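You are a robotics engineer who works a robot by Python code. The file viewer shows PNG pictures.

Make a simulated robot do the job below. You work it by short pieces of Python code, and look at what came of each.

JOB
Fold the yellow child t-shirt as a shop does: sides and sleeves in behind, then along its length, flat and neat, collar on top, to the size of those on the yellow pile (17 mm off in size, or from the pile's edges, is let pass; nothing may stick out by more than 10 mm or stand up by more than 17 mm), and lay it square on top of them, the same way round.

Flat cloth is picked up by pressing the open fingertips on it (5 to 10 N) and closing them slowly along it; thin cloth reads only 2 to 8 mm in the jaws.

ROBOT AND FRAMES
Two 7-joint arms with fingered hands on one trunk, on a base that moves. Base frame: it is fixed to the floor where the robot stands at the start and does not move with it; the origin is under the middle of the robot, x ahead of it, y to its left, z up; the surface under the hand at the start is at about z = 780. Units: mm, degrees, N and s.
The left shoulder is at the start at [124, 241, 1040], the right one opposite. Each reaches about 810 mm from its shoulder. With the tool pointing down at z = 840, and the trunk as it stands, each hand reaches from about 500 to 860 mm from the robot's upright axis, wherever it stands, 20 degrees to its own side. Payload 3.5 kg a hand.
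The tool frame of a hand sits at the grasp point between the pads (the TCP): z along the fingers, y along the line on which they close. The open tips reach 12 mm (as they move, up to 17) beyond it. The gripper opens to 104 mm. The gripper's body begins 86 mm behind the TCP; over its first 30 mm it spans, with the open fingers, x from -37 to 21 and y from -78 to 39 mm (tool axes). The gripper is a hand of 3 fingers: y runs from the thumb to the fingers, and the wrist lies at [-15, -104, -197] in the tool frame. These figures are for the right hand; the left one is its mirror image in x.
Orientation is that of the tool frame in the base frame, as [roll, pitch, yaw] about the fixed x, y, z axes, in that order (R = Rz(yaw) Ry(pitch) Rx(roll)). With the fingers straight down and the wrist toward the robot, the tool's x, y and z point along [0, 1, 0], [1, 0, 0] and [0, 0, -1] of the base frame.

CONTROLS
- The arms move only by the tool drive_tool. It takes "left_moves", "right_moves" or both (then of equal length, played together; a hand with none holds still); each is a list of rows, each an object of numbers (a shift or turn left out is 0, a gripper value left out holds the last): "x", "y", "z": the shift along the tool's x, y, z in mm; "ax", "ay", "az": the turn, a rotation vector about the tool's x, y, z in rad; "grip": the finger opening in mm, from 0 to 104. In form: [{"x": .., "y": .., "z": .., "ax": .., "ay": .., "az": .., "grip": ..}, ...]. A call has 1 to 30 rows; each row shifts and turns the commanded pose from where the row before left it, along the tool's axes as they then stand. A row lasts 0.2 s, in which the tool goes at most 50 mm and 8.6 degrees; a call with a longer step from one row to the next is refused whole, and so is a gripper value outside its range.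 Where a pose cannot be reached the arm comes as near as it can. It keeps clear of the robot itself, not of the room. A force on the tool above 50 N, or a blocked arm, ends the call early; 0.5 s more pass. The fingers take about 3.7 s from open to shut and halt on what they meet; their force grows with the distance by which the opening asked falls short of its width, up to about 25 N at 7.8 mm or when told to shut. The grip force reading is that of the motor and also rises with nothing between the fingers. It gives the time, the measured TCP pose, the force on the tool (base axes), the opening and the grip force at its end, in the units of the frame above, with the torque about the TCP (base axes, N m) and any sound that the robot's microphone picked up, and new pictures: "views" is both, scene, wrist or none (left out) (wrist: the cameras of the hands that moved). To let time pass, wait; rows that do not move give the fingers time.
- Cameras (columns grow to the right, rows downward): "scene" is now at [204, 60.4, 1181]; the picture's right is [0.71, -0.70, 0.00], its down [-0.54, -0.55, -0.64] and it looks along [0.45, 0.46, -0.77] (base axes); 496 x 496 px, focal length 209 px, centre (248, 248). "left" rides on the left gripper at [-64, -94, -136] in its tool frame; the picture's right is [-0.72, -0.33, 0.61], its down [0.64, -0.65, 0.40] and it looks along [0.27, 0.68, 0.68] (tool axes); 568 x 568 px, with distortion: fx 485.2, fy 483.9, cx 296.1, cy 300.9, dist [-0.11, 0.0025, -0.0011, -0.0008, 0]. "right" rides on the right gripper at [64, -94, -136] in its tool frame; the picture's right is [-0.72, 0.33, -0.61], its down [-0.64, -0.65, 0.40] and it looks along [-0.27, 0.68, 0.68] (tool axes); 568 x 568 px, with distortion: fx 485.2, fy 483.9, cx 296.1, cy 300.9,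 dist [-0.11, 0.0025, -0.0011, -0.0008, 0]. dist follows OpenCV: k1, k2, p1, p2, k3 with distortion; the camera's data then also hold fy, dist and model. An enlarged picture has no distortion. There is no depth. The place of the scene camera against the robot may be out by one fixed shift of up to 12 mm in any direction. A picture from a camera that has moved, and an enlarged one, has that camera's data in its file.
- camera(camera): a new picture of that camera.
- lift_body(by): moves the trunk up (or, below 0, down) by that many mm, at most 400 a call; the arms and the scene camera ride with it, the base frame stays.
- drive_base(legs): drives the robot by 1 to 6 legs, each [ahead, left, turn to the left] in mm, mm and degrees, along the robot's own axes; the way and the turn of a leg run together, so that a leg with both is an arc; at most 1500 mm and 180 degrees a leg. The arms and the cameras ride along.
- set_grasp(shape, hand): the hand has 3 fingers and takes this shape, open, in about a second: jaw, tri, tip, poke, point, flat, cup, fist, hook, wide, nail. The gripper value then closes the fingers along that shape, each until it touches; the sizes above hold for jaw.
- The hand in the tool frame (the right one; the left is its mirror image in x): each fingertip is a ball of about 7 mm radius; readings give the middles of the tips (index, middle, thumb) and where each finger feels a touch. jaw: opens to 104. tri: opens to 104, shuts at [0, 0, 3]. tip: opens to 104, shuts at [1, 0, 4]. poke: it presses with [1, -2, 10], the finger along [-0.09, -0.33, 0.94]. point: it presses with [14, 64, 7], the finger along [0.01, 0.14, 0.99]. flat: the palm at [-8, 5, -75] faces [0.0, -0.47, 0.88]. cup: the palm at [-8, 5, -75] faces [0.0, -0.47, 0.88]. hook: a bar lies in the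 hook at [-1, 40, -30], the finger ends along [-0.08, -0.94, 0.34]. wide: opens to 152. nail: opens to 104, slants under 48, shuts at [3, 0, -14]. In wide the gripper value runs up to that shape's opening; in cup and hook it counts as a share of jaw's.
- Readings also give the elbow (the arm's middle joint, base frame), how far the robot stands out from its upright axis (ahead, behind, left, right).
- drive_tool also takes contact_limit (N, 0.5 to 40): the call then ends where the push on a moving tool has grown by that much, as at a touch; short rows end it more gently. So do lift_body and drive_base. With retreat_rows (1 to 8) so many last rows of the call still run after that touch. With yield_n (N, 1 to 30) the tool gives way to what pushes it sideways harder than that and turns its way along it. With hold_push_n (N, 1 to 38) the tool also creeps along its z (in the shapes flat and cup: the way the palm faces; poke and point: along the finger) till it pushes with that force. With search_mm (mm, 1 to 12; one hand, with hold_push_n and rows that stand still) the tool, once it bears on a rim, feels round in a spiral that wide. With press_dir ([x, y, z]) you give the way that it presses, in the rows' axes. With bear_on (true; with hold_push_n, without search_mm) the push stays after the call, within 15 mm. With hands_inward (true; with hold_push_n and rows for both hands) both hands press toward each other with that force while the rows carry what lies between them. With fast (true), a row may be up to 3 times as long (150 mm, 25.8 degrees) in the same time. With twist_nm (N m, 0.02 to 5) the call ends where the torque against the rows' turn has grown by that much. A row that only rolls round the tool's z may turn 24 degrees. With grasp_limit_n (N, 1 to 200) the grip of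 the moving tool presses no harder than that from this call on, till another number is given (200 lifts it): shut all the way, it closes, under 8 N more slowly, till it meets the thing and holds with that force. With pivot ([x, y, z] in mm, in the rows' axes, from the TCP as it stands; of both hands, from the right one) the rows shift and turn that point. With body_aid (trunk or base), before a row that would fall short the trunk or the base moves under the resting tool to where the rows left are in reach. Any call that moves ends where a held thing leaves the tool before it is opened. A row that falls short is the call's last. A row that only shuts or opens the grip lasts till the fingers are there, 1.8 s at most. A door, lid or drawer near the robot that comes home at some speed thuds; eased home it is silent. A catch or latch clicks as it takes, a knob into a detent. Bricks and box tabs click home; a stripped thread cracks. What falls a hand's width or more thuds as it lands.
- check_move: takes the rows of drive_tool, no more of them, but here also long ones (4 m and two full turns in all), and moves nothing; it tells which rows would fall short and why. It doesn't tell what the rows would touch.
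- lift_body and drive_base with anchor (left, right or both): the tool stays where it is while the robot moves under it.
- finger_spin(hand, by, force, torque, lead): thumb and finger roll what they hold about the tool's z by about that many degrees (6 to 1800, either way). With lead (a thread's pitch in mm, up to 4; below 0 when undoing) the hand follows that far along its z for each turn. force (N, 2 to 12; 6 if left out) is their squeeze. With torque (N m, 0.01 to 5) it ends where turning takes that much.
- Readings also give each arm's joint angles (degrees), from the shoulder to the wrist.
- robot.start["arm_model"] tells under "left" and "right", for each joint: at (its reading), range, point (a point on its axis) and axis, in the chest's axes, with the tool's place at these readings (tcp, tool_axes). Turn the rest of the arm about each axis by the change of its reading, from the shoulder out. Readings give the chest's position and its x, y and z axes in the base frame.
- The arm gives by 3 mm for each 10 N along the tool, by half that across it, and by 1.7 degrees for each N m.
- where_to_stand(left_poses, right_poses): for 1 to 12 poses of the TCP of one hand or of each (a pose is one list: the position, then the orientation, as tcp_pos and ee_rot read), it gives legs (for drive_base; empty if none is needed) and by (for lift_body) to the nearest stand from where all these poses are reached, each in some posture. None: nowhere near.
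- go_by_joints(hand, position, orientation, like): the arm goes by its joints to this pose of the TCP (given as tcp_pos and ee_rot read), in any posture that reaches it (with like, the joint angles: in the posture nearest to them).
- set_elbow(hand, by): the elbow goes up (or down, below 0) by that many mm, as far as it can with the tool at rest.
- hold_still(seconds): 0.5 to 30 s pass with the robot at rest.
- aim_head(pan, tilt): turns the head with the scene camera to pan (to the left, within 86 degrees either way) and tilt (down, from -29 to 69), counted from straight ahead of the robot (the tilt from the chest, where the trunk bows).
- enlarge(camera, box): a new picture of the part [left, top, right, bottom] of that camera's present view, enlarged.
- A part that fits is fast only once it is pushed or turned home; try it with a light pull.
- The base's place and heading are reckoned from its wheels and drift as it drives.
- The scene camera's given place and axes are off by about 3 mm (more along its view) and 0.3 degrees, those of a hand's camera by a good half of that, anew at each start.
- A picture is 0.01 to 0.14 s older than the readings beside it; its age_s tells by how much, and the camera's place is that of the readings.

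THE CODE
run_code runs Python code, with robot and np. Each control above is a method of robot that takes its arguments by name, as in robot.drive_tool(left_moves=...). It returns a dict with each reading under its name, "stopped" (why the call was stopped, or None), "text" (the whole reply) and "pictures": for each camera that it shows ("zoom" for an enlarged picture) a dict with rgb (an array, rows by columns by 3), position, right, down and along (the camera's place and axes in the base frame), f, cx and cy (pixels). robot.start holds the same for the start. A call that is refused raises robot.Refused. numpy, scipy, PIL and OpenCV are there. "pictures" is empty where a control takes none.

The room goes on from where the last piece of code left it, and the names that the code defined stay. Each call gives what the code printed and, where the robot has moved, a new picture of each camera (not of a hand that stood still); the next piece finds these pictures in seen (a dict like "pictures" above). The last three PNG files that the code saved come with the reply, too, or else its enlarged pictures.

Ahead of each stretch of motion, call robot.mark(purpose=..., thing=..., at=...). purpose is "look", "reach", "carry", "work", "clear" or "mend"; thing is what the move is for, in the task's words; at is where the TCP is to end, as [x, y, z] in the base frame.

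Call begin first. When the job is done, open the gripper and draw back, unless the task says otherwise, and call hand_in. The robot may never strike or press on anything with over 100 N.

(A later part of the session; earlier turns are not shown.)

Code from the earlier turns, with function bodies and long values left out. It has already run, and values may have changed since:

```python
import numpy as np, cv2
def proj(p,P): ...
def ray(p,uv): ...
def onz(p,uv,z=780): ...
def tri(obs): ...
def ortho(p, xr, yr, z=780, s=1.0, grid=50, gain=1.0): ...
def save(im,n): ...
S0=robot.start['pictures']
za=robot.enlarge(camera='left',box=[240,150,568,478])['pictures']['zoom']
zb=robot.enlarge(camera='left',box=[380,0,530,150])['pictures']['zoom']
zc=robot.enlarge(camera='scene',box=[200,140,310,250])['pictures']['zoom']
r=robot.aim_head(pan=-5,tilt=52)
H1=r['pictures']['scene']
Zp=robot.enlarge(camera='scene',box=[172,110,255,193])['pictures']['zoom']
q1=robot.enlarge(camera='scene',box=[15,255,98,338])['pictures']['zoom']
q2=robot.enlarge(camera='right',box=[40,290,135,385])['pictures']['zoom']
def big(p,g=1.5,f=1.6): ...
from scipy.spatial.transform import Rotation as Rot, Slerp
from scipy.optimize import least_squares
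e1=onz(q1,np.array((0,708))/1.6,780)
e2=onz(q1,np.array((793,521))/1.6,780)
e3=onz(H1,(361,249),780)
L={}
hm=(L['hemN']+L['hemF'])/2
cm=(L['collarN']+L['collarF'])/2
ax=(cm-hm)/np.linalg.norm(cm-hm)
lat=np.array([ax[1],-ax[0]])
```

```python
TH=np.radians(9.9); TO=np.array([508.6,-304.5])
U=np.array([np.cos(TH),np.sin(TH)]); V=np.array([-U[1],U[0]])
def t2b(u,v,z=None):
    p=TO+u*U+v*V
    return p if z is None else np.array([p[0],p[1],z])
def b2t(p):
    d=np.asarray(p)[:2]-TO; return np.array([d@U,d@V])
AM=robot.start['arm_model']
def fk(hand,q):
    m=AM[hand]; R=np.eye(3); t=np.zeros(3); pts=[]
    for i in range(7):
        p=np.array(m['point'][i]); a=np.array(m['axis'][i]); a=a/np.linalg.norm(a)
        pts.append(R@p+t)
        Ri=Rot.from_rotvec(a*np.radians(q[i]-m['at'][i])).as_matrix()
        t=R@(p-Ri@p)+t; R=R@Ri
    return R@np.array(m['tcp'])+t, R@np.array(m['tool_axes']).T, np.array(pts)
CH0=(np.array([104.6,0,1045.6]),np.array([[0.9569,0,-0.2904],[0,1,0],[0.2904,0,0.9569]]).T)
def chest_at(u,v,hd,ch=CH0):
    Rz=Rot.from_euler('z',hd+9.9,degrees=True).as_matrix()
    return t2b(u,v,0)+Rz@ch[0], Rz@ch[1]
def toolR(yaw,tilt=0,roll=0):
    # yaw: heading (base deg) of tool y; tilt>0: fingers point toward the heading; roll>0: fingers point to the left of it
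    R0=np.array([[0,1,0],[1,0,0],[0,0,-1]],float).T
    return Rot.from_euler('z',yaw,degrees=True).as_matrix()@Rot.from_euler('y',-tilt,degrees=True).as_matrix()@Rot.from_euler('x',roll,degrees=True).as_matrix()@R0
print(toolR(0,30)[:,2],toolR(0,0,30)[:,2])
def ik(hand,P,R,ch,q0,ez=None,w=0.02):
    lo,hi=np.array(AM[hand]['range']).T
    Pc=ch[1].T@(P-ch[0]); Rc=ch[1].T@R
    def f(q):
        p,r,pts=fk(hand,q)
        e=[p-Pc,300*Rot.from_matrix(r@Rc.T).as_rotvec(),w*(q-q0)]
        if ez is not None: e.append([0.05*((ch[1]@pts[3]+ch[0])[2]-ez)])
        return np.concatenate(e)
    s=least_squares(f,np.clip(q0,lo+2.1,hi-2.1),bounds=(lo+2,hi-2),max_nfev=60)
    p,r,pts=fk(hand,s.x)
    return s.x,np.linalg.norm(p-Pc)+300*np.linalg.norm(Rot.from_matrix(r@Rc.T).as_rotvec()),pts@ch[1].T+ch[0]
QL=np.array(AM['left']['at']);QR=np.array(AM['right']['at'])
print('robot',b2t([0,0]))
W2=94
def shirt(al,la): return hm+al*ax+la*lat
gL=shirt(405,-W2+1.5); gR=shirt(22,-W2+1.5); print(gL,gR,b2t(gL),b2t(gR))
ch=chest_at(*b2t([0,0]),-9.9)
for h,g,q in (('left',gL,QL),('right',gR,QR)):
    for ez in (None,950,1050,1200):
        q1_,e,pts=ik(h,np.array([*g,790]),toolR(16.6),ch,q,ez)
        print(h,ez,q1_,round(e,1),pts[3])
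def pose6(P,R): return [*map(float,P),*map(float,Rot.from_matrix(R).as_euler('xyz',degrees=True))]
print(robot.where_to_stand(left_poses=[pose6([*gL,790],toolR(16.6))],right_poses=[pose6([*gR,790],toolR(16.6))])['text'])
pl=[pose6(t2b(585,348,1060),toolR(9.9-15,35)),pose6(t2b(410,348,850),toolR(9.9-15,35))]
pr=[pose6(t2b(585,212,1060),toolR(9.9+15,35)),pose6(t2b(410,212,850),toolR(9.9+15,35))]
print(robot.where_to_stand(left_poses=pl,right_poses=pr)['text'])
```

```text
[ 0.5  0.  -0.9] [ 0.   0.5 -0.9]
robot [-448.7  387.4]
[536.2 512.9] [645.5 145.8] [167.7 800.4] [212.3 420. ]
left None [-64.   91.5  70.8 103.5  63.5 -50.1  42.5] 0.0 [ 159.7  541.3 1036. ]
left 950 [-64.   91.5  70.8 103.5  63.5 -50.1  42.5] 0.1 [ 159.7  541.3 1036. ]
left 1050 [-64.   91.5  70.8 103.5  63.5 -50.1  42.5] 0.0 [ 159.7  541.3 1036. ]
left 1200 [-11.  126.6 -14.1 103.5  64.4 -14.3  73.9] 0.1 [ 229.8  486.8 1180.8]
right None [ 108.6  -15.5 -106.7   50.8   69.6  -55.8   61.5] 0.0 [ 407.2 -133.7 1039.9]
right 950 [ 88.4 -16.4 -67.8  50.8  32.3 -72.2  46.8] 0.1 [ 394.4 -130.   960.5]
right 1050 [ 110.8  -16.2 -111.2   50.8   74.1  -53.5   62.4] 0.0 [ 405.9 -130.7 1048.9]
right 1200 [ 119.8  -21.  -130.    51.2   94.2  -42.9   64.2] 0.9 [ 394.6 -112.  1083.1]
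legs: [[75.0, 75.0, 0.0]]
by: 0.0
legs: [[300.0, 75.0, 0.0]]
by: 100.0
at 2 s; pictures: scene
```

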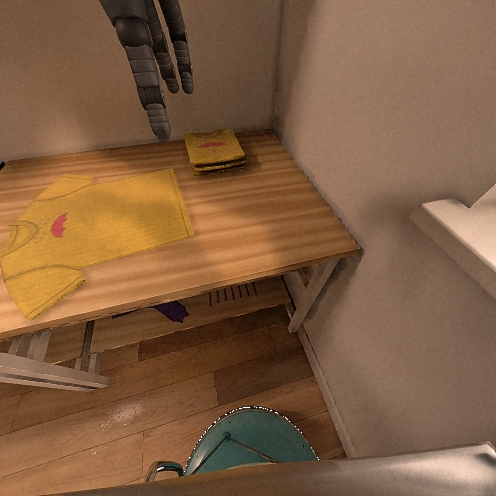

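```python
def sols(hand,P,R,ch,n=14,seed=0):
    rng=np.random.default_rng(seed); out=[]
    lo,hi=np.array(AM[hand]['range']).T
    for ez in (900,1000,1100,1200):
        q0=np.array([70,25,-50,80,40,-50,20.]) if hand=='right' else np.array([70,25,50,80,-40,-50,-20.])
        if hand=='left': q0=np.array([70,25,-50,80,40,-50,20.])
        q,e,pts=ik(hand,P,R,ch,q0,ez,w=0.005)
        out.append((ez,q,e,pts))
    return out
def show(hand,P,R,ch,name=''):
    for ez,q,e,pts in sols(hand,P,R,ch):
        print(name,hand,ez,q.round(0),'err %.0f'%e,'elb',b2t(pts[3]).round(0),round(pts[3][2]),'wr',b2t(pts[5]).round(0),round(pts[5][2]))
phi=70; c=np.array([310,720]); a_=np.array([np.cos(np.radians(phi)),np.sin(np.radians(phi))]); l_=np.array([a_[1],-a_[0]])
ch=chest_at(-360,700,-10)
yaw=phi-90+9.9
for name,la,z,tilt in (('touch',-125,1120,10),('rev',88,950,30),('fin',-72,805,35)):
    for h,al in (('left',181),('right',-202)):
        show(h,t2b(*(c+al*a_+la*l_),z),toolR(yaw,tilt),ch,name)
show('left',np.array([*gL,790]),toolR(16.6),ch,'grasp');show('right',np.array([*gR,790]),toolR(16.6),ch,'grasp')
```

```text
touch left 900 [ 100.   46.  -20.   98.   64. -113.   19.] err 1 elb [  54. 1085.] 1042 wr [131. 994.] 1296
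touch left 1000 [ 101.   46.  -21.   98.   64. -113.   19.] err 0 elb [  54. 1085.] 1043 wr [131. 994.] 1296
touch left 1100 [123.  62. -59.  98.  83. -92.  25.] err 0 elb [  -3. 1141.] 1100 wr [131. 994.] 1296
touch left 1200 [ 168.   63. -118.   98.  101.  -70.   24.] err 0 elb [ -64. 1153.] 1173 wr [131. 994.] 1296
touch right 900 [ 139.   16.  -73.  103.   78. -113.   90.] err 1 elb [-45. 343.] 1204 wr [-10. 605.] 1296
touch right 1000 [ 139.   16.  -73.  103.   78. -113.   90.] err 1 elb [-46. 343.] 1205 wr [-10. 605.] 1296
touch right 1100 [ 139.   16.  -73.  103.   78. -113.   90.] err 0 elb [-46. 343.] 1205 wr [-10. 605.] 1296
touch right 1200 [ 139.   16.  -73.  103.   78. -113.   90.] err 0 elb [-46. 343.] 1205 wr [-11. 606.] 1296
rev left 900 [ 71.  23.  -9.  81.  33. -65.  -4.] err 0 elb [ 63. 986.] 901 wr [282. 939.] 1069
rev left 1000 [ 93.  48. -62.  81.  52. -42.  26.] err 0 elb [  53. 1083.] 1000 wr [282. 939.] 1069
rev left 1100 [ 126.   49. -115.   81.   58.  -23.   51.] err 0 elb [  46. 1087.] 1099 wr [282. 939.] 1069
rev left 1200 [ 142.   39. -145.   81.   39.  -10.   89.] err 0 elb [  44. 1054.] 1160 wr [282. 939.] 1069
rev right 900 [ 75.   4. -41.  95.  -9. -92.  46.] err 0 elb [-16. 391.] 900 wr [141. 551.] 1069
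rev right 1000 [ 97.  19. -72.  95.  16. -90.  74.] err 0 elb [ -5. 321.] 1000 wr [141. 551.] 1069
rev right 1100 [ 120.   20. -101.   95.   34.  -81.   94.] err 0 elb [-10. 317.] 1100 wr [141. 551.] 1069
rev right 1200 [ 142.    9. -132.   95.   50.  -63.  115.] err 0 elb [-32. 373.] 1199 wr [141. 551.] 1069
fin left 900 [ 27.  63. -20. 116.  18. -31.  47.] err 0 elb [-100. 1166.] 900 wr [123. 997.] 907
fin left 1000 [ 80.  77. -87. 116. -10. -30.  94.] err 0 elb [ -63. 1184.] 999 wr [123. 997.] 907
fin left 1100 [ 130.   70. -145.  116.  -26.  -35.  123.] err 0 elb [ -33. 1169.] 1063 wr [123. 997.] 907
fin left 1200 [ 130.   70. -145.  116.  -26.  -35.  123.] err 0 elb [ -33. 1169.] 1063 wr [123. 997.] 907
fin right 900 [  79.   18.  -92.  121.  -11. -112.   93.] err 0 elb [-36. 329.] 900 wr [-19. 609.] 907
fin right 1000 [ 101.   14. -113.  121.   11. -112.  118.] err 0 elb [  5. 346.] 1000 wr [-19. 609.] 907
fin right 1100 [ 122.    1. -132.  121.   31. -102.  144.] err 0 elb [ 15. 409.] 1099 wr [-19. 609.] 907
fin right 1200 [ 138.  -17. -145.  121.   46.  -86.  164.] err 0 elb [-11. 502.] 1165 wr [-19. 609.] 907
grasp left 900 [  67.   43.  -58.  133.   31. -109.   81.] err 0 elb [  26. 1067.] 900 wr [ 62. 803.] 987
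grasp left 1000 [ 96.  49. -90. 133.  43. -95.  99.] err 0 elb [  53. 1083.] 1000 wr [ 62. 803.] 987
grasp left 1100 [ 125.   43. -122.  133.   50.  -79.  115.] err 0 elb [  63. 1060.] 1100 wr [ 62. 803.] 987
grasp left 1200 [ 144.   28. -145.  133.   53.  -61.  130.] err 0 elb [ 55. 999.] 1187 wr [ 62. 803.] 987
grasp right 900 [ 69.  39. -48. 106.  44. -80.  33.] err 0 elb [-105.  237.] 900 wr [110. 393.] 987
grasp right 1000 [ 96.  47. -86. 106.  55. -62.  49.] err 0 elb [-96. 204.] 1000 wr [110. 393.] 987
grasp right 1100 [ 125.   41. -124.  106.   61.  -42.   64.] err 0 elb [-80. 222.] 1100 wr [110. 393.] 987
grasp right 1200 [ 138.   31. -145.  106.   61.  -28.   78.] err 0 elb [-67. 262.] 1159 wr [110. 393.] 987
at 2 s; pictures: none, as the robot has not moved
```

```python
robot.mark(purpose='reach',thing='yellow child t-shirt',at=[360,723,1079])
r=robot.drive_base(legs=[[18,270,0]])
print(r['stopped'],r['robot x, y, heading'],r['chest position'],r['clock'])
r=robot.aim_head(pan=8,tilt=40)
H2=r['pictures']['scene']
print(r['text'])
save(ortho(H2,(300,1150),(-150,850),z=783,s=1.1,grid=50),'a.png')
```

```text
None [18.6, 269.7, 0.0] [122.7, 271.4, 1045.6] 3.8
clock: 5.0
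left_tcp_pos: [359.6, 724.6, 1078.9]
left_ee_rot: [179.9, -0.1, 89.8]
left_contact_force: [0.0, 0.3, 0.0]
left_ft_torque: [-0.06, 0.01, -0.02]
left_finger_gap: 103.6
left_grip_force: 0.0
left_shape: jaw
left_fingertips: [[-5.8, 58.3, 2.7], [11.2, 58.9, 4.3], [0.6, -58.7, 2.2]]
left_joint angles: [-52.8, 80.6, 129.5, 118.4, 103.8, -108.6, 22.2]
left_elbow: [111.0, 814.0, 1047.0]
right_tcp_pos: [496.5, 326.4, 1103.2]
right_ee_rot: [179.9, 0.0, 89.9]
right_contact_force: [0.4, 0.0, -0.2]
right_ft_torque: [0.0, 0.04, 0.03]
right_finger_gap: 103.6
right_grip_force: 0.0
right_shape: jaw
right_fingertips: [[6.5, 58.0, 3.3], [-12.0, 58.9, 3.5], [0.3, -59.7, 2.0]]
right_joint angles: [147.2, 3.7, -83.0, 88.0, 93.0, -97.3, 84.6]
right_elbow: [370.0, 40.0, 1238.0]
trunk travel left (down, up): [-140.0, 614.0]
robot x, y, heading: [18.6, 270.2, 0.0]
stands out: [550.0, 240.0, 600.0, 300.0]
chest position: [122.7, 271.8, 1045.6]
chest axes: [[0.9569, -0.0019, -0.2904], [0.002, 1.0, 0.0], [0.2904, -0.0006, 0.9569]]
head pan, tilt: [8.0, 40.1]
at 5 s; pictures: scene, right, left, a.png
```

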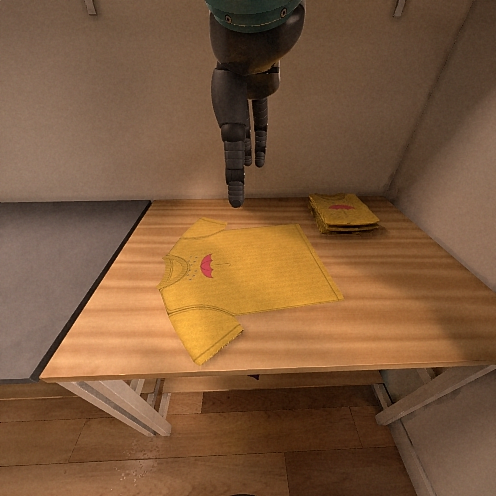

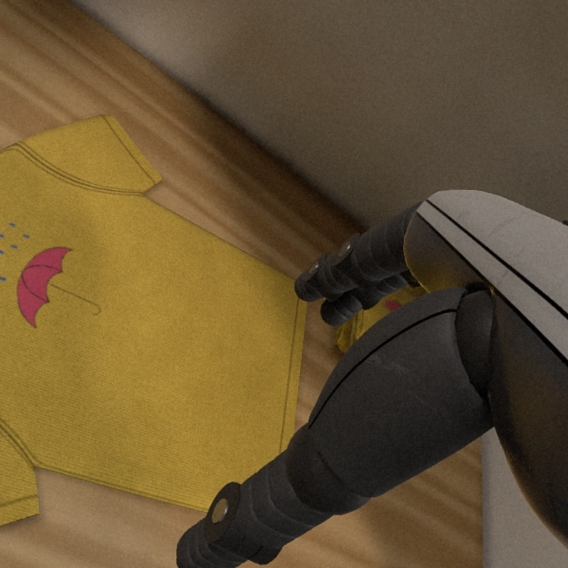

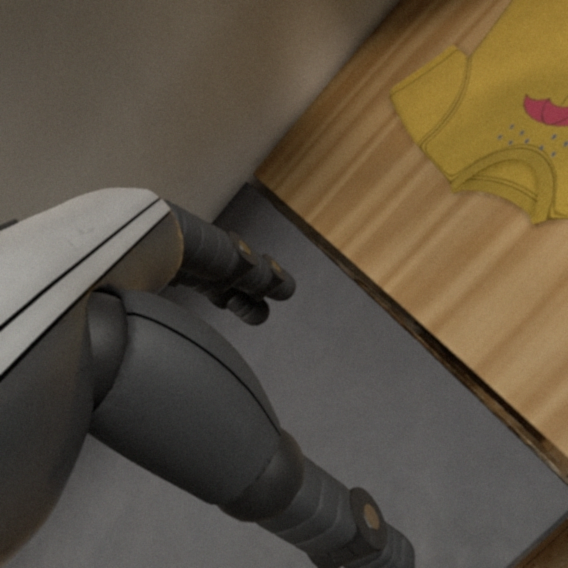

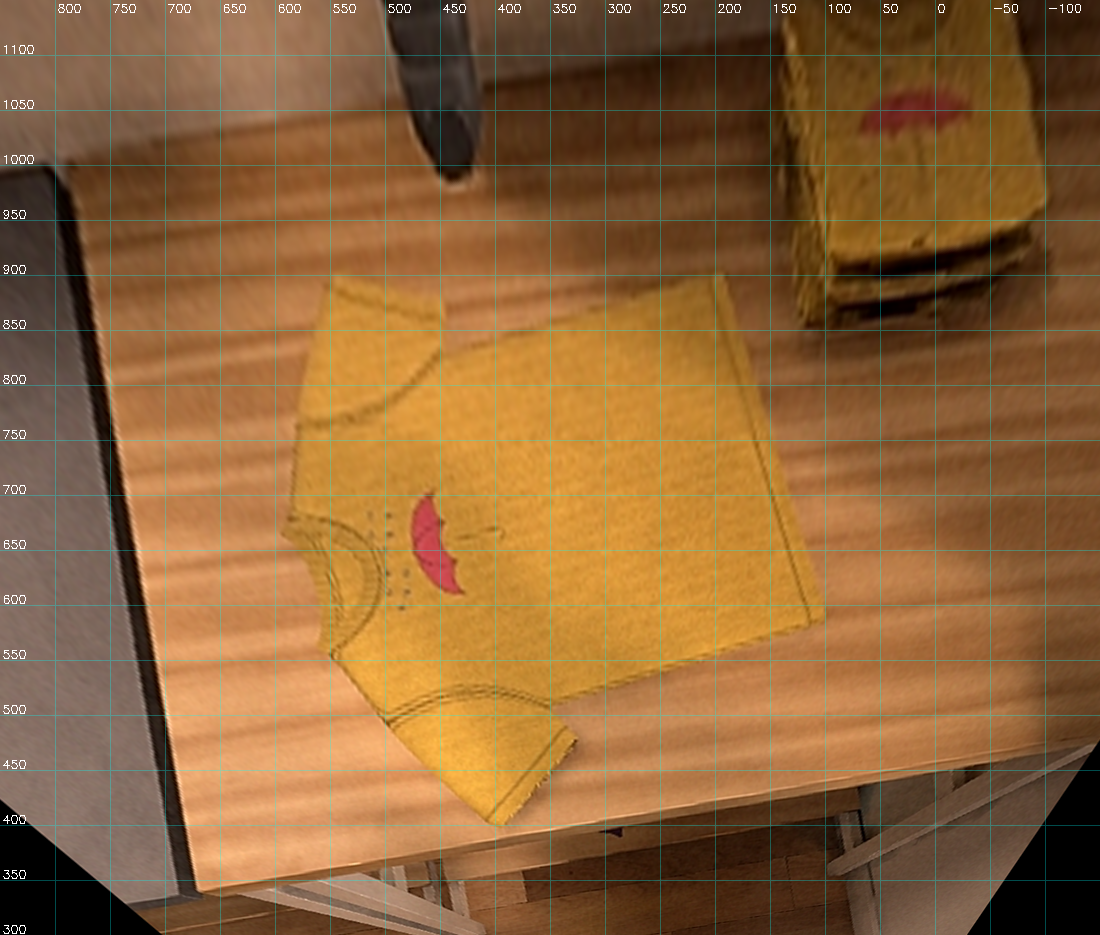

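```python
Zq=robot.enlarge(camera='scene',box=[303,172,386,255])['pictures']['zoom']
Zs=robot.enlarge(camera='scene',box=[150,190,350,390])['pictures']['zoom']
save(big(Zq,1.6,2),'a.png');save(big(Zs,1.1,2),'b.png')
print(Zq['position'],Zq['along'])
```

```text
[ 256.   284.5 1196.6] [ 0.8  0.1 -0.6]
at 5 s; pictures: a.png, b.png
```

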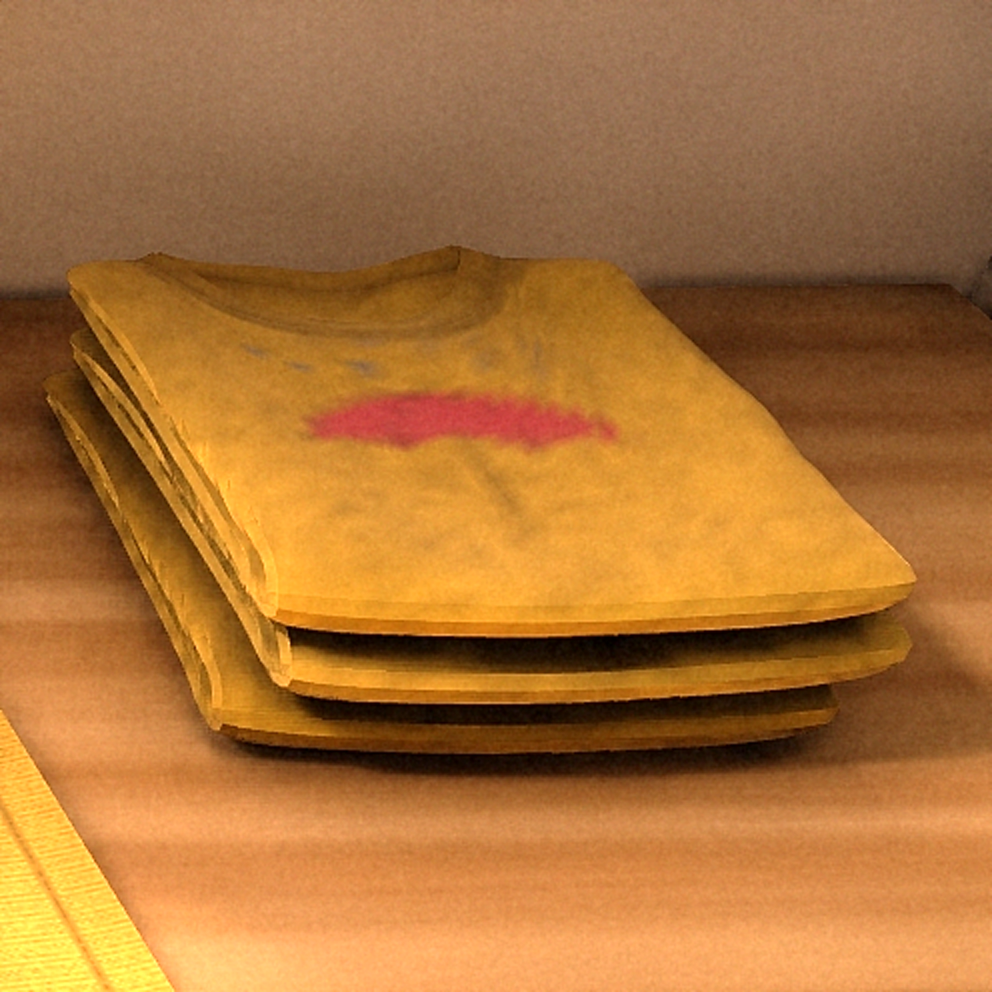

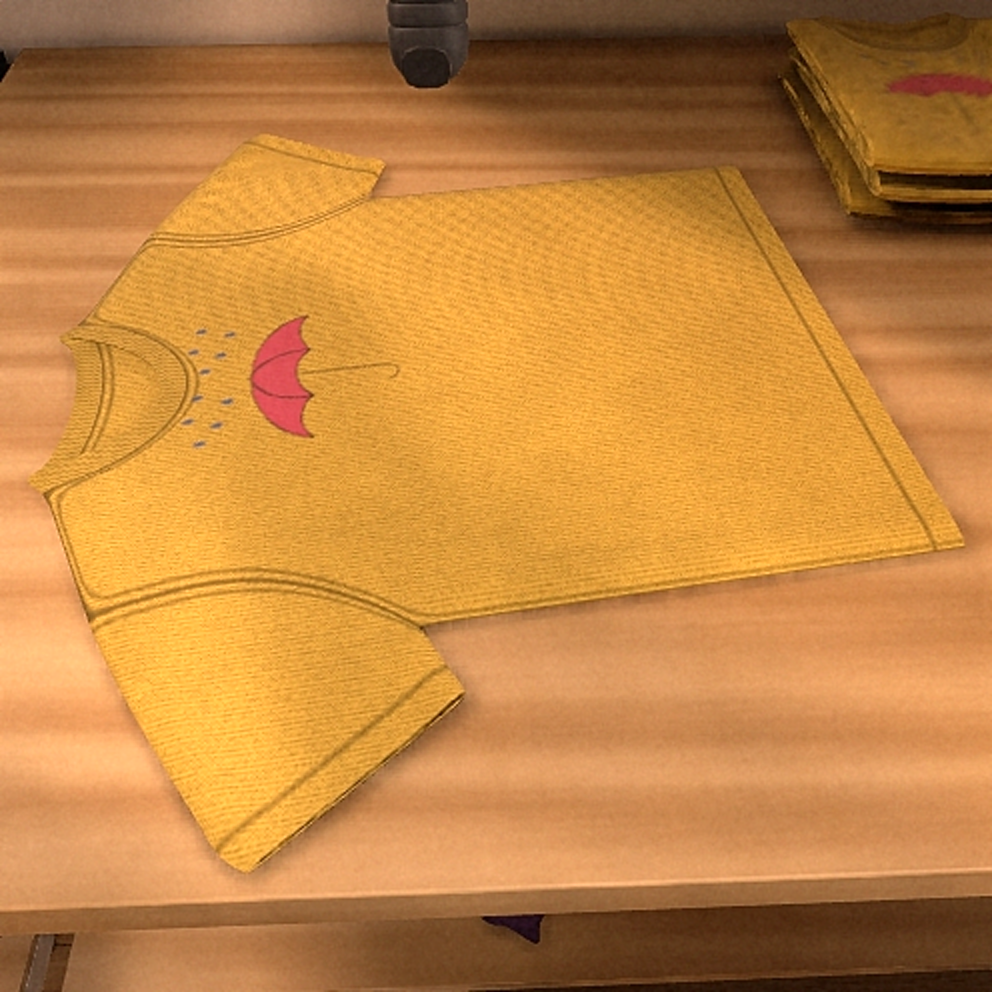

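```python
PILE={}
for n,a,b in [('botNL',(245,768),(217,727)),('botNR',(862,676),(836,710)),('midNL',(272,708),(288,682)),('midNR',(900,600),(910,648)),('topNL',(222,634),(275,612)),('topNR',(872,528),(916,578)),('topFL',(137,298),(68,272)),('topFR',(718,228),(615,264)),('cL',(260,265),(156,252)),('cR',(578,227),(455,246)),('drop',(406,369),(362,368)),('umbL',(320,445),(305,430)),('umbR',(640,412),(620,437))]:
    X,e=tri([(Zp,np.array(a)/2),(Zq,np.array(b)/2)]);PILE[n]=X;print(n,X,b2t(X),np.round(e,1))
L2={}
for n,uv in dict(collarN=(28,484),collarF=(60,340),neckN=(47,499),shN=(91,625),shF=(146,240),slvTopN2=(248,873),slvBotN=(465,692),pitN=(424,626),slvTopF=(262,134),slvBotF=(385,162),pitF=(371,197),umbN=(313,437),umbF=(307,316),hemN=(964,546),hemF=(737,167)).items():
    p=onz(Zs,np.array(uv)/2,783)[:2];L2[n]=p
    print(n,p,'along %.0f lat %.0f'%((p-hm)@ax,(p-hm)@lat), (p-L[n]) if n in L else '')
print(tri([(Zs,np.array((313,437))/2),(za,(265,208)),(seen['right'],(36,328))]))
print(tri([(Zs,np.array((313,437))/2),(zc,(263,254))]),tri([(za,(265,208)),(seen['right'],(36,328))]))
```

```text
botNL [850.6 120.2 786.2] [409.9 359.6] [0.2 0.2]
botNR [878.5 -51.2 788.5] [407.9 185.9] [0.2 0.2]
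midNL [841.3 107.7 809.1] [398.6 348.9] [0.3 0.3]
midNR [877.7 -62.  811. ] [405.3 175.4] [0.1 0.1]
topNL [841.3 116.2 830.7] [400.1 357.2] [0.1 0.1]
topNR [876.2 -54.4 833.3] [405.1 183.2] [0.6 0.6]
topFL [1027.8  155.6  834.6] [590.6 364. ] [0.7 0.7]
topFR [1059.   -20.6  834.7] [591.  185.1] [0.2 0.2]
cL [1062.5  122.7  827.7] [619.1 325.7] [0.4 0.4]
cR [1079.9   23.6  828.1] [619.2 225. ] [0.4 0.4]
drop [973.6  73.1 835.1] [523.  292.1] [0.5 0.5]
umbL [933.4  95.7 834.3] [487.3 321.2] [0.8 0.8]
umbR [941.3   6.3 835.2] [479.7 231.8] [0.2 0.2]
collarN [558.5 559.9] along 444 lat -58 [-1.7 -6. ]
collarF [661.8 591.6] along 445 lat 50 [-2.9 -4.4]
neckN [550.9 546. ] along 433 lat -69 [-0.7 -5.6]
shN [487.  494.4] along 401 lat -145 [ 0.5 -4.5]
shF [760.3 578.8] along 404 lat 141 
slvTopN2 [397.1 393. ] along 330 lat -260 [ 2.  -3.8]
slvBotN [478.4 324.2] along 241 lat -202 [ 2.  -2.3]
pitN [506.8 347. ] along 254 lat -168 [ 2.9 -3.3]
slvTopF [897.3 542.8] along 331 lat 262 [-4.2 -6. ]
slvBotF [872.5 443.3] along 242 lat 210 [-0.2 -2.2]
pitF [828.2 443.6] along 255 lat 168 [-1.6 -5. ]
umbN [608.9 425.5] along 301 lat -48 [ 0.1 -3.7]
umbF [702.  454.4] along 302 lat 50 [-2.1 -3. ]
hemN [584.2  99.3] along -5 lat -165 [ 0.8 -2. ]
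hemF [900.7 191.5] along -7 lat 165 [ 3.2 -9.3]
(array([609. , 428.6, 781.5]), [2.7888256330317542, 1.0826265902774015, 2.482238915530951])
(array([607.3, 424.9, 784.7]), [0.05929552664039062, 0.05929552664024908]) (array([603.8, 429.2, 788.9]), [0.47769766737706854, 0.47769766737705555])
at 5 s; pictures: none, as the robot has not moved
```

```python
ST=dict(r)
def upd(r):
    global ST
    ST.update({k:v for k,v in r.items() if k not in('pictures',)}); return r
def cur(h): return np.array(ST[h+'_tcp_pos'],float), Rot.from_euler('xyz',ST[h+'_ee_rot'],degrees=True).as_matrix()
def chest(): return np.array(ST['chest position'],float),np.array(ST['chest axes'],float).T
def brief(r=None):
    r=r or ST
    print('t',r['clock'],'stopped',r['stopped'],'chest',r['chest position'],'base',r['robot x, y, heading'])
    for h in('left','right'):
        print(' ',h,r[h+'_tcp_pos'],r[h+'_ee_rot'],'F',r[h+'_contact_force'],'gap',r[h+'_finger_gap'],'gf',r[h+'_grip_force'],'q',np.round(r[h+'_joint angles']),'elb',b2t(r[h+'_elbow']).round(),r[h+'_elbow'][2])
def rows_from(h,poses,start=None):
    P,R=start or cur(h); out=[]
    for p in poses:
        P1,R1=np.asarray(p[0],float),p[1]
        d=R.T@(P1-P); w=Rot.from_matrix(R.T@R1).as_rotvec()
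        row=dict(x=d[0],y=d[1],z=d[2],ax=w[0],ay=w[1],az=w[2]); row={k:round(float(v),4) for k,v in row.items()}
        if len(p)>2 and p[2] is not None: row['grip']=round(float(p[2]),1)
        out.append(row); P,R=P1,R1
    return out
def ease(n,k=0.3):
    t=np.linspace(0,1,2001); v=np.minimum(1,np.minimum(t,1-t)/k); v=np.sin(v*np.pi/2)+0.02; s=np.cumsum(v); s=(s-s[0])/(s[-1]-s[0])
    return np.interp(np.arange(1,n+1)/n,t,s)
def bez(pts,s):
    pts=[np.asarray(p,float) for p in pts]
    while len(pts)>1: pts=[(1-s)*a+s*b for a,b in zip(pts[:-1],pts[1:])]
    return pts[0]
def slerp(R0,R1,s): return R0@Rot.from_rotvec(s*Rot.from_matrix(R0.T@R1).as_rotvec()).as_matrix()
def go(h,P1,R1,n,via=(),grip=None,k=0.3):
    P0,R0=cur(h)
    return [(bez([P0,*via,P1],s),slerp(R0,R1,s),grip) for s in ease(n,k)]
def mk(Lp,Rp):
    a={}
    if Lp is not None:a['left_moves']=rows_from('left',Lp)
    if Rp is not None:a['right_moves']=rows_from('right',Rp)
    return a
def chk(Lp=None,Rp=None):
    a=mk(Lp,Rp)
    for k,v in a.items(): print(k,'max step %.1f mm %.1f deg'%(max(np.linalg.norm([w['x'],w['y'],w['z']]) for w in v),max(np.degrees(np.linalg.norm([w['ax'],w['ay'],w['az']])) for w in v)))
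    print(robot.check_move(**a)['text'])
def run(Lp=None,Rp=None,**kw):
    r=upd(robot.drive_tool(**mk(Lp,Rp),**kw)); brief(r); return r
# shirt frame: mean of both measurements
hm=hm-2.5*ax
W2=92
gL=shirt(403,-W2+0.5); gR=shirt(21,-W2+0.5); YG=16.6
print(gL,gR)
ch=chest()
qn,e,pts=ik('left',np.array([*gL,890]),toolR(YG),ch,np.array([96,49,-90,125,43,-95,99.]),1020); print(qn,e,pts[3])
q0=np.array(ST['left_joint angles'])
for s in np.linspace(0,1,9):
    p,Rm,pts=fk('left',q0+(qn-q0)*s); print(ch[1]@p+ch[0],(ch[1]@Rm)[:,2].round(2),ch[1]@pts[3]+ch[0])
chk(go('left',[*gL,850],toolR(YG),14,grip=50),go('right',[*gR,850],toolR(YG),14,grip=50))
```

```text
[538.4 508.8] [647.5 142.7]
[  98.4   55.8  -69.7  130.4   57.2 -101.1   82.8] 0.006417637811808237 [ 333.8  746.3 1021.3]
[ 359.6  724.9 1079.1] [ 0.  0. -1.] [ 110.9  813.5 1047.4]
[ 372.2  736.9 1039.3] [-0.  -0.1 -1. ] [ 108.8  812.8 1021.3]
[392.2 733.9 996. ] [-0.1 -0.2 -1. ] [118.8 810.4 991.4]
[420.2 712.  955.8] [-0.1 -0.3 -0.9] [142.3 805.5 963.6]
[452.9 672.5 925.1] [-0.1 -0.3 -0.9] [177.8 797.6 944.3]
[484.1 621.5 906.1] [-0.1 -0.3 -0.9] [221.1 786.8 938.7]
[508.6 569.3 896.6] [-0.1 -0.3 -0.9] [266.1 773.8 950. ]
[525.5 527.9 892. ] [-0.1 -0.2 -1. ] [305.8 759.8 978.3]
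[538.4 508.8 890. ] [ 0.  0. -1.] [ 333.8  746.3 1021.3]
left_moves max step 32.9 mm 1.5 deg
right_moves max step 31.6 mm 1.5 deg
every row is in reach
left fingertips at the last pose, as now bent (base frame): [[596.0, 519.0, 847.0], [592.0, 535.0, 846.0], [482.0, 491.0, 848.0]]
right fingertips at the last pose, as now bent (base frame): [[701.0, 165.0, 847.0], [707.0, 149.0, 846.0], [591.0, 125.0, 848.0]]
at 5 s; pictures: scene
```

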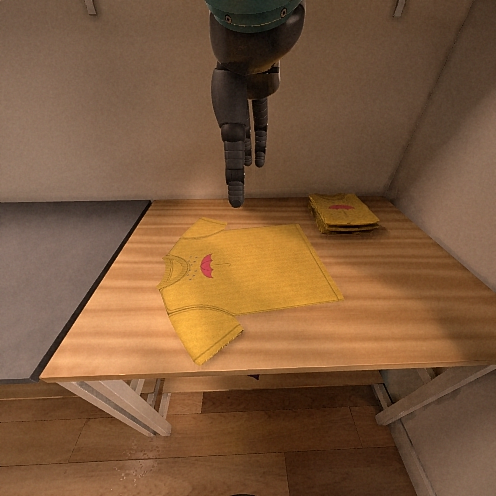

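```python
robot.mark(purpose='reach',thing='yellow child t-shirt',at=[*map(float,gL),890])
p6=pose6([*gL,890],toolR(YG))
r=upd(robot.go_by_joints(hand='left',position=p6[:3],orientation=p6[3:],like=[float(x) for x in qn])); brief(r)
robot.mark(purpose='reach',thing='yellow child t-shirt',at=[*map(float,gR),830])
r=run(go('left',[*gL,830],toolR(YG),13,grip=50),go('right',[*gR,830],toolR(YG),13,via=[[*gR,960]],grip=50))
print(r['text'])
```

```text
t 10.4 stopped None chest [122.4, 271.8, 1045.7] base [18.6, 270.2, 0.0]
  left [538.2, 509.0, 890.5] [179.8, 0.1, 106.8] F [-0.2, 0.3, -0.4] gap 103.6 gf 0.0 q [  96.   55.  -67.  131.   56. -103.   82.] elb [   9. 1064.] 1014.0
  right [496.3, 326.4, 1103.4] [179.9, 0.0, 89.9] F [0.5, -0.2, -0.3] gap 103.6 gf 0.0 q [147.   4. -82.  88.  92. -98.  85.] elb [-76. 363.] 1237.0
t 13.6 stopped None chest [122.9, 271.8, 1045.0] base [18.6, 270.2, 0.0]
  left [538.5, 509.7, 829.7] [-179.7, 0.0, 106.4] F [0.1, -0.2, 0.6] gap 48.8 gf 0.1 q [ 88.  57. -71. 131.  47. -96.  84.] elb [  -1. 1070.] 987.0
  right [647.6, 142.4, 829.3] [-179.9, 0.1, 106.7] F [0.1, -0.3, 0.1] gap 49.6 gf 0.1 q [ 114.   38. -101.  100.   64.  -58.   56.] elb [-81. 190.] 1063.0
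clock: 13.6
left_tcp_pos: [538.5, 509.7, 829.7]
left_ee_rot: [-179.7, 0.0, 106.4]
left_contact_force: [0.1, -0.2, 0.6]
left_ft_torque: [0.01, 0.08, 0.02]
left_finger_gap: 48.8
left_grip_force: 0.1
left_shape: jaw
left_fingertips: [[-5.8, 31.4, 3.6], [10.1, 31.7, 4.3], [0.0, -31.4, 3.1]]
left_joint angles: [88.2, 56.7, -71.2, 131.1, 47.3, -96.3, 83.6]
left_elbow: [324.0, 749.0, 987.0]
right_tcp_pos: [647.6, 142.4, 829.3]
right_ee_rot: [-179.9, 0.1, 106.7]
right_contact_force: [0.1, -0.3, 0.1]
right_ft_torque: [0.03, 0.03, 0.06]
right_finger_gap: 49.6
right_grip_force: 0.1
right_shape: jaw
right_fingertips: [[5.6, 32.4, 3.6], [-11.0, 32.1, 3.1], [0.3, -32.8, 2.8]]
right_joint angles: [113.5, 37.7, -101.1, 100.3, 63.7, -58.1, 55.7]
right_elbow: [396.0, -131.0, 1063.0]
left joints allow a turn about the tool's z of: [240.0, -90.0]
right joints allow a turn about the tool's z of: [130.0, -110.0]
trunk travel left (down, up): [-140.0, 614.0]
robot x, y, heading: [18.6, 270.2, 0.0]
stands out: [700.0, 240.0, 540.0, 470.0]
chest position: [122.9, 271.8, 1045.0]
chest axes: [[0.9567, -0.0019, -0.2911], [0.002, 1.0, 0.0], [0.2911, -0.0006, 0.9567]]
head pan, tilt: [8.0, 40.1]
at 14 s; pictures: scene, right, left
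```

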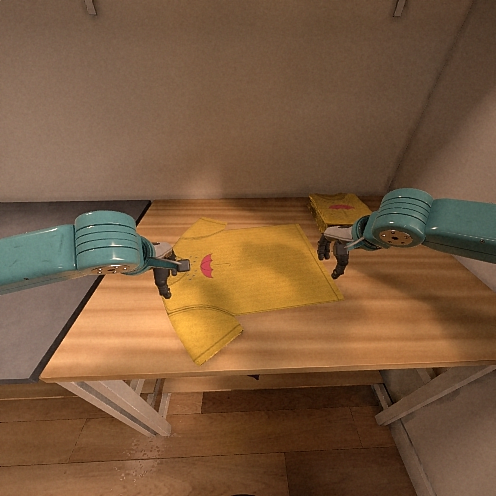

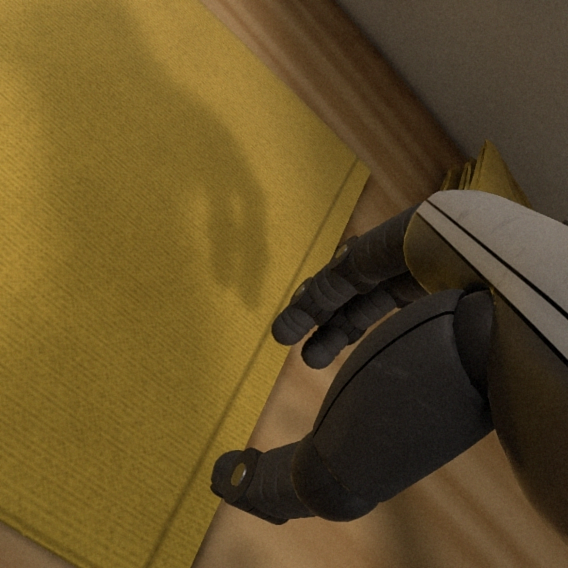

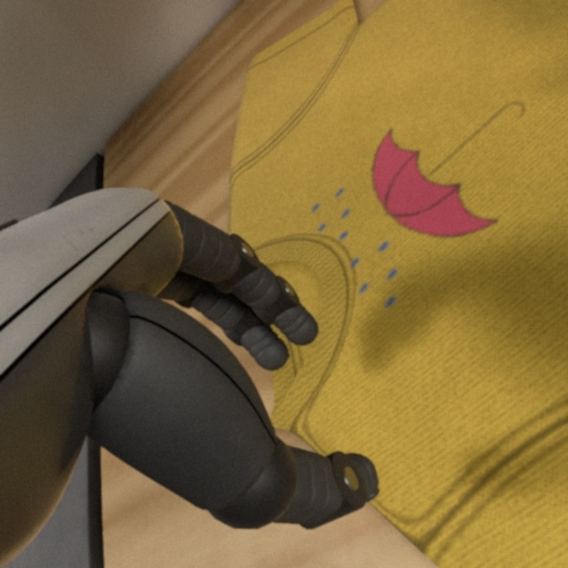

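```python
def tips(h,P=None,R=None):
    P0,R0=cur(h); P=P0 if P is None else np.asarray(P); R=R0 if R is None else R
    return np.array(ST[h+'_fingertips'])@R.T+P
def omark(im,xr,yr,s,pts,col=(255,0,0),rad=7):
    for p in pts: cv2.circle(im,(int(round((yr[1]-p[1])*s)),int(round((xr[1]-p[0])*s))),int(rad*s),col,1)
    return im
ims=[]
for h,xr,yr in(('left',(450,750),(380,630)),('right',(560,860),(50,300))):
    im=ortho(seen[h],xr,yr,z=783,s=2.4,gain=1.4); omark(im,xr,yr,2.4,tips(h)); omark(im,xr,yr,2.4,list(L.values()),(0,0,255),2); ims.append(im)
save(np.hstack(ims),'a.png')
for n,uv in dict(umbN=(498,220),umbF=(390,129),shN=(427,551),neckN=(295,432)).items():
    p=onz(seen['left'],uv,783)[:2]; print(n,p,'along %.0f lat %.0f'%((p-hm)@ax,(p-hm)@lat))
for uv in ((370,175),(191,566),(0,520),(75,566)):
    p=onz(seen['right'],uv,783)[:2]; print(p,'along %.0f lat %.0f'%((p-hm)@ax,(p-hm)@lat))
```

```text
umbN [606.1 430.9] along 309 lat -49
umbF [701.8 460.8] along 310 lat 51
shN [485.2 500.7] along 410 lat -145
neckN [549.  553.4] along 443 lat -69
[892.5 198.4] along 4 lat 159
[602.2 109.2] along 2 lat -144
[564.  167.5] along 69 lat -164
[572.4 140. ] along 40 lat -164
at 14 s; pictures: a.png
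```

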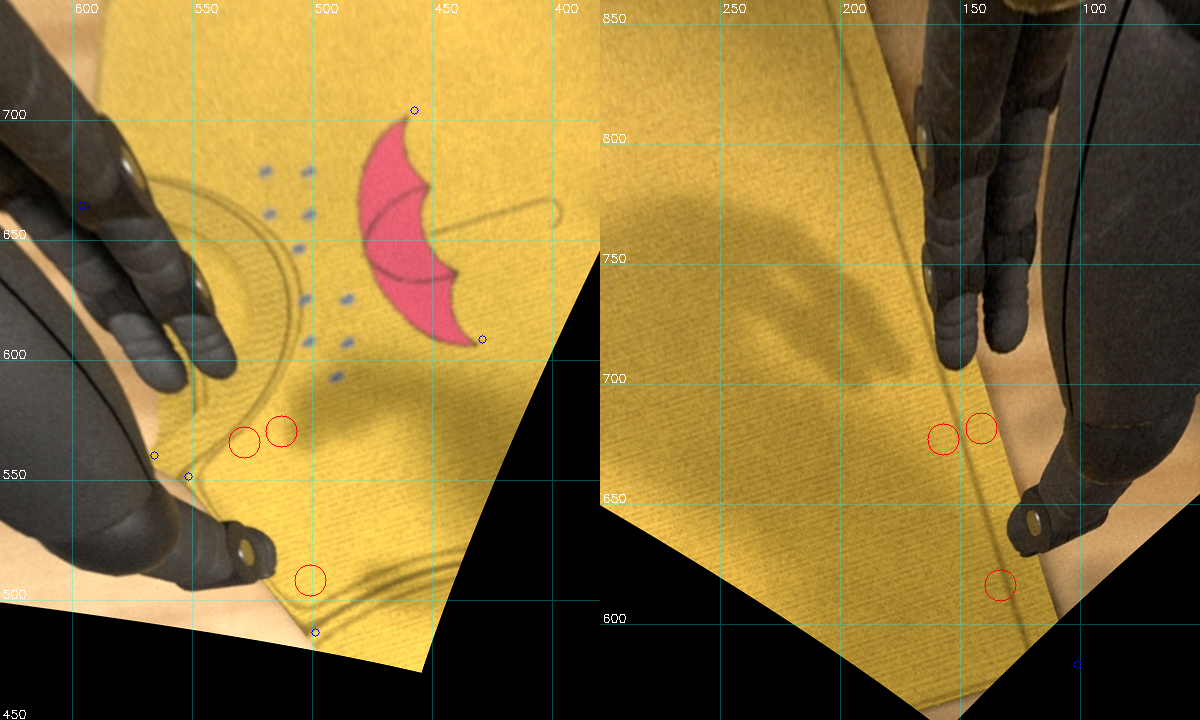

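```python
gL=shirt(405,-92); gR=shirt(25,-92)
robot.mark(purpose='reach',thing='yellow child t-shirt',at=[*map(float,gL),793])
r=run(go('left',[*gL,799],toolR(YG),5),go('right',[*gR,799],toolR(YG),5))
still=lambda n,**k:[dict(k) for _ in range(n)]
r=upd(robot.drive_tool(left_moves=still(6),right_moves=still(6),hold_push_n=7)); print(r['text'])
```

```text
t 15.0 stopped None chest [123.0, 271.8, 1045.0] base [18.6, 270.2, 0.0]
  left [536.8, 510.6, 798.7] [179.9, 0.1, 106.4] F [0.0, 0.0, 0.3] gap 48.8 gf 0.1 q [ 84.  57. -73. 131.  42. -93.  85.] elb [  -6. 1073.] 974.0
  right [646.1, 147.0, 799.0] [-179.9, 0.1, 106.7] F [0.3, -0.6, -0.4] gap 49.6 gf 0.0 q [ 110.   37. -102.  100.   59.  -56.   58.] elb [-76. 194.] 1046.0
clock: 16.6
left_tcp_pos: [537.1, 509.9, 793.8]
left_ee_rot: [179.5, 0.2, 106.4]
left_contact_force: [-0.3, 0.3, 7.3]
left_mean force: [-0.11, 0.25, 4.55]
left_ft_torque: [0.04, 0.0, 0.0]
left_finger_gap: 49.4
left_grip_force: 0.1
left_shape: jaw
left_fingertips: [[-5.8, 31.4, 3.6], [10.1, 31.7, 4.3], [-0.1, -33.4, 3.4]]
left_joint angles: [83.0, 57.0, -73.8, 130.9, 40.2, -92.7, 85.3]
left_elbow: [317.0, 750.0, 971.0]
right_tcp_pos: [646.5, 146.6, 793.3]
right_ee_rot: [179.6, 0.1, 106.7]
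right_contact_force: [-0.5, -0.8, 8.4]
right_mean force: [-0.01, -0.54, 4.1]
right_ft_torque: [0.02, 0.02, 0.01]
right_finger_gap: 49.8
right_grip_force: 0.0
right_shape: jaw
right_fingertips: [[6.4, 30.9, 3.7], [-11.0, 32.1, 3.1], [0.3, -32.8, 2.8]]
right_joint angles: [108.8, 36.8, -101.9, 99.7, 57.8, -55.8, 58.7]
right_elbow: [400.0, -127.0, 1042.0]
left joints allow a turn about the tool's z of: [240.0, -90.0]
right joints allow a turn about the tool's z of: [130.0, -110.0]
trunk travel left (down, up): [-140.0, 614.0]
robot x, y, heading: [18.6, 270.2, 0.0]
stands out: [700.0, 240.0, 540.0, 470.0]
chest position: [121.7, 271.7, 1045.2]
chest axes: [[0.9571, -0.0019, -0.2898], [0.002, 1.0, 0.0001], [0.2898, -0.0007, 0.9571]]
head pan, tilt: [8.0, 40.1]
at 17 s; pictures: scene, right, left
```

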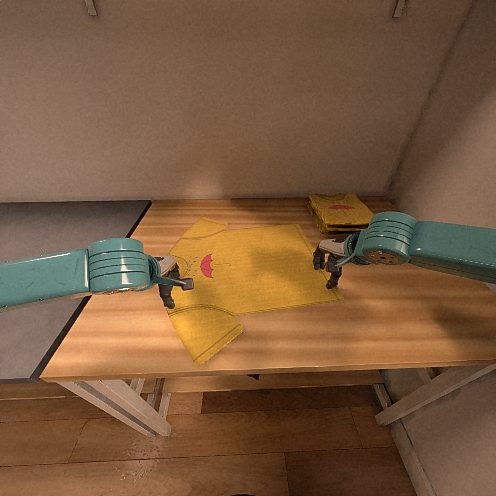

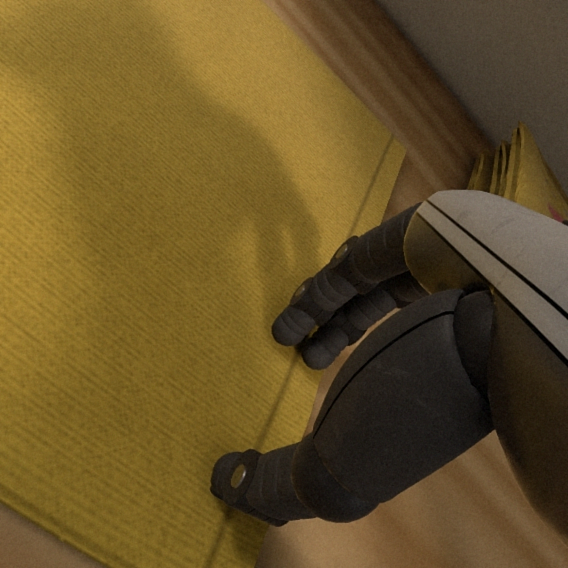

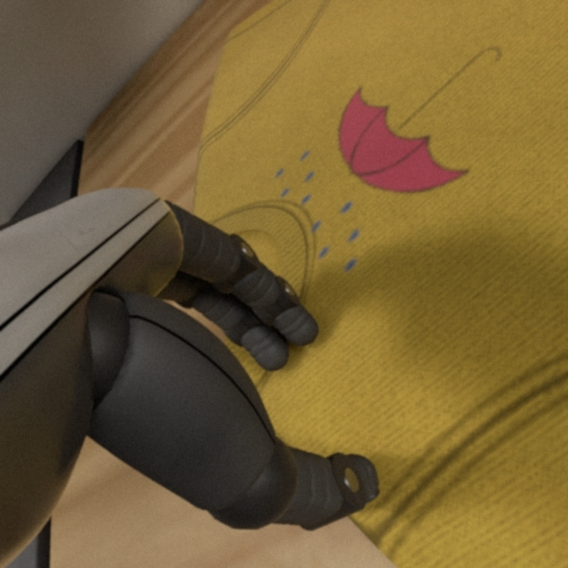

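```python
robot.mark(purpose='work',thing='yellow child t-shirt',at=[*map(float,gL),793])
gs=list(np.linspace(46,0,14))+[0,0,0]
rows=[dict(grip=round(float(g),1)) for g in gs]
r=upd(robot.drive_tool(left_moves=rows,right_moves=[dict(w) for w in rows],hold_push_n=7)); print(r['text'])
```

```text
clock: 22.8
left_tcp_pos: [537.7, 510.9, 793.0]
left_ee_rot: [179.4, 0.2, 106.5]
left_contact_force: [0.5, 1.8, 7.2]
left_mean force: [0.73, 0.38, 6.84]
left_ft_torque: [0.03, -0.06, 0.07]
left_finger_gap: 6.0
left_grip_force: 25.5
left_shape: jaw
left_fingertips: [[-10.4, 8.4, 3.1], [10.5, 9.1, 2.7], [-3.0, -6.0, 0.8]]
left_joint angles: [82.7, 57.1, -73.7, 130.8, 39.9, -92.6, 85.3]
left_elbow: [317.0, 750.0, 970.0]
right_tcp_pos: [646.0, 147.8, 791.7]
right_ee_rot: [179.6, 0.0, 106.8]
right_contact_force: [-0.4, 1.0, 7.2]
right_mean force: [0.67, -0.27, 6.64]
right_ft_torque: [0.08, 0.05, 0.08]
right_finger_gap: 9.4
right_grip_force: 25.0
right_shape: jaw
right_fingertips: [[2.2, 11.4, 3.0], [-10.2, 9.0, 2.3], [0.1, -4.8, 0.4]]
right_joint angles: [108.5, 36.8, -101.7, 99.8, 57.5, -55.7, 58.8]
right_elbow: [400.0, -127.0, 1040.0]
left joints allow a turn about the tool's z of: [240.0, -90.0]
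right joints allow a turn about the tool's z of: [130.0, -110.0]
trunk travel left (down, up): [-140.0, 614.0]
robot x, y, heading: [18.6, 270.2, 0.0]
stands out: [680.0, 240.0, 540.0, 470.0]
chest position: [121.9, 272.0, 1045.2]
chest axes: [[0.957, -0.0018, -0.29], [0.0019, 1.0, -0.0002], [0.29, -0.0004, 0.957]]
head pan, tilt: [8.0, 40.1]
at 23 s; pictures: scene, right, left
```

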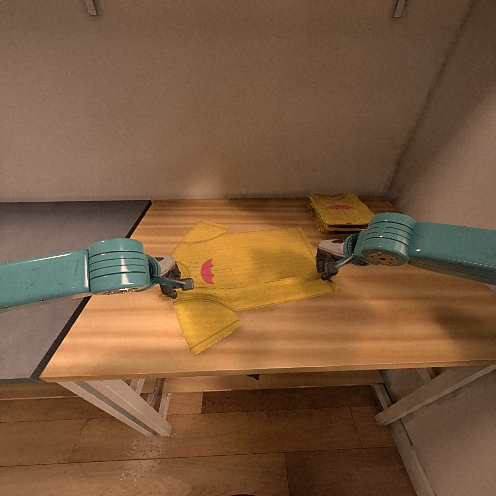

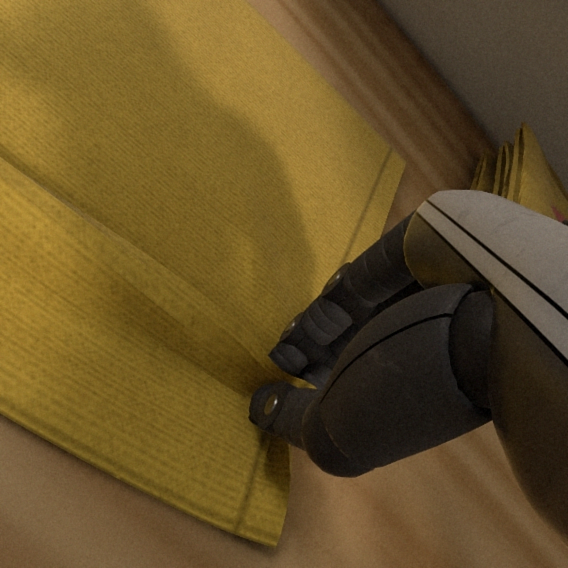

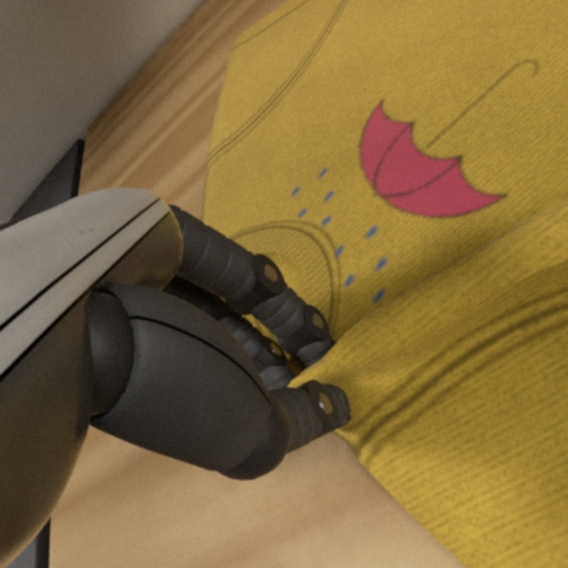

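```python
robot.mark(purpose='work',thing='yellow child t-shirt',at=[*map(float,gL+25*lat),885])
PL,RL=cur('left');PR,RR=cur('right')
SP=np.linalg.norm((PL-PR)[:2]); print(SP)
r=run(go('left',[*(PL[:2]+25*lat+0.5*ax),885],toolR(YG),8,via=[PL+[0,0,40]]),go('right',[*(PR[:2]+25*lat-0.5*ax),885],toolR(YG),8,via=[PR+[0,0,40]]))
print(r['left_fingertips'],r['right_fingertips'])
zz=robot.enlarge(camera='scene',box=[150,180,370,400])['pictures']['zoom']; save(big(zz,1.1,2),'a.png')
```

```text
378.90698066939854
t 24.9 stopped None chest [122.4, 271.7, 1046.3] base [18.6, 270.2, 0.0]
  left [562.2, 517.6, 881.2] [-179.7, -0.5, 106.8] F [-0.2, -0.3, -0.7] gap 5.6 gf 24.9 q [  93.   54.  -66.  125.   54. -100.   77.] elb [  11. 1059.] 1005.0
  right [670.4, 153.8, 880.7] [-179.6, 0.0, 106.4] F [0.0, 0.1, -0.4] gap 5.6 gf 25.0 q [117.  33. -97.  92.  71. -62.  49.] elb [-69. 208.] 1083.0
[[-10.4, 8.4, 3.1], [10.5, 9.1, 2.7], [-3.0, -6.0, 0.8]] [[2.2, 11.4, 3.0], [-10.0, 8.6, 2.7], [0.7, -5.6, 1.2]]
at 25 s; pictures: scene, right, left, a.png
```

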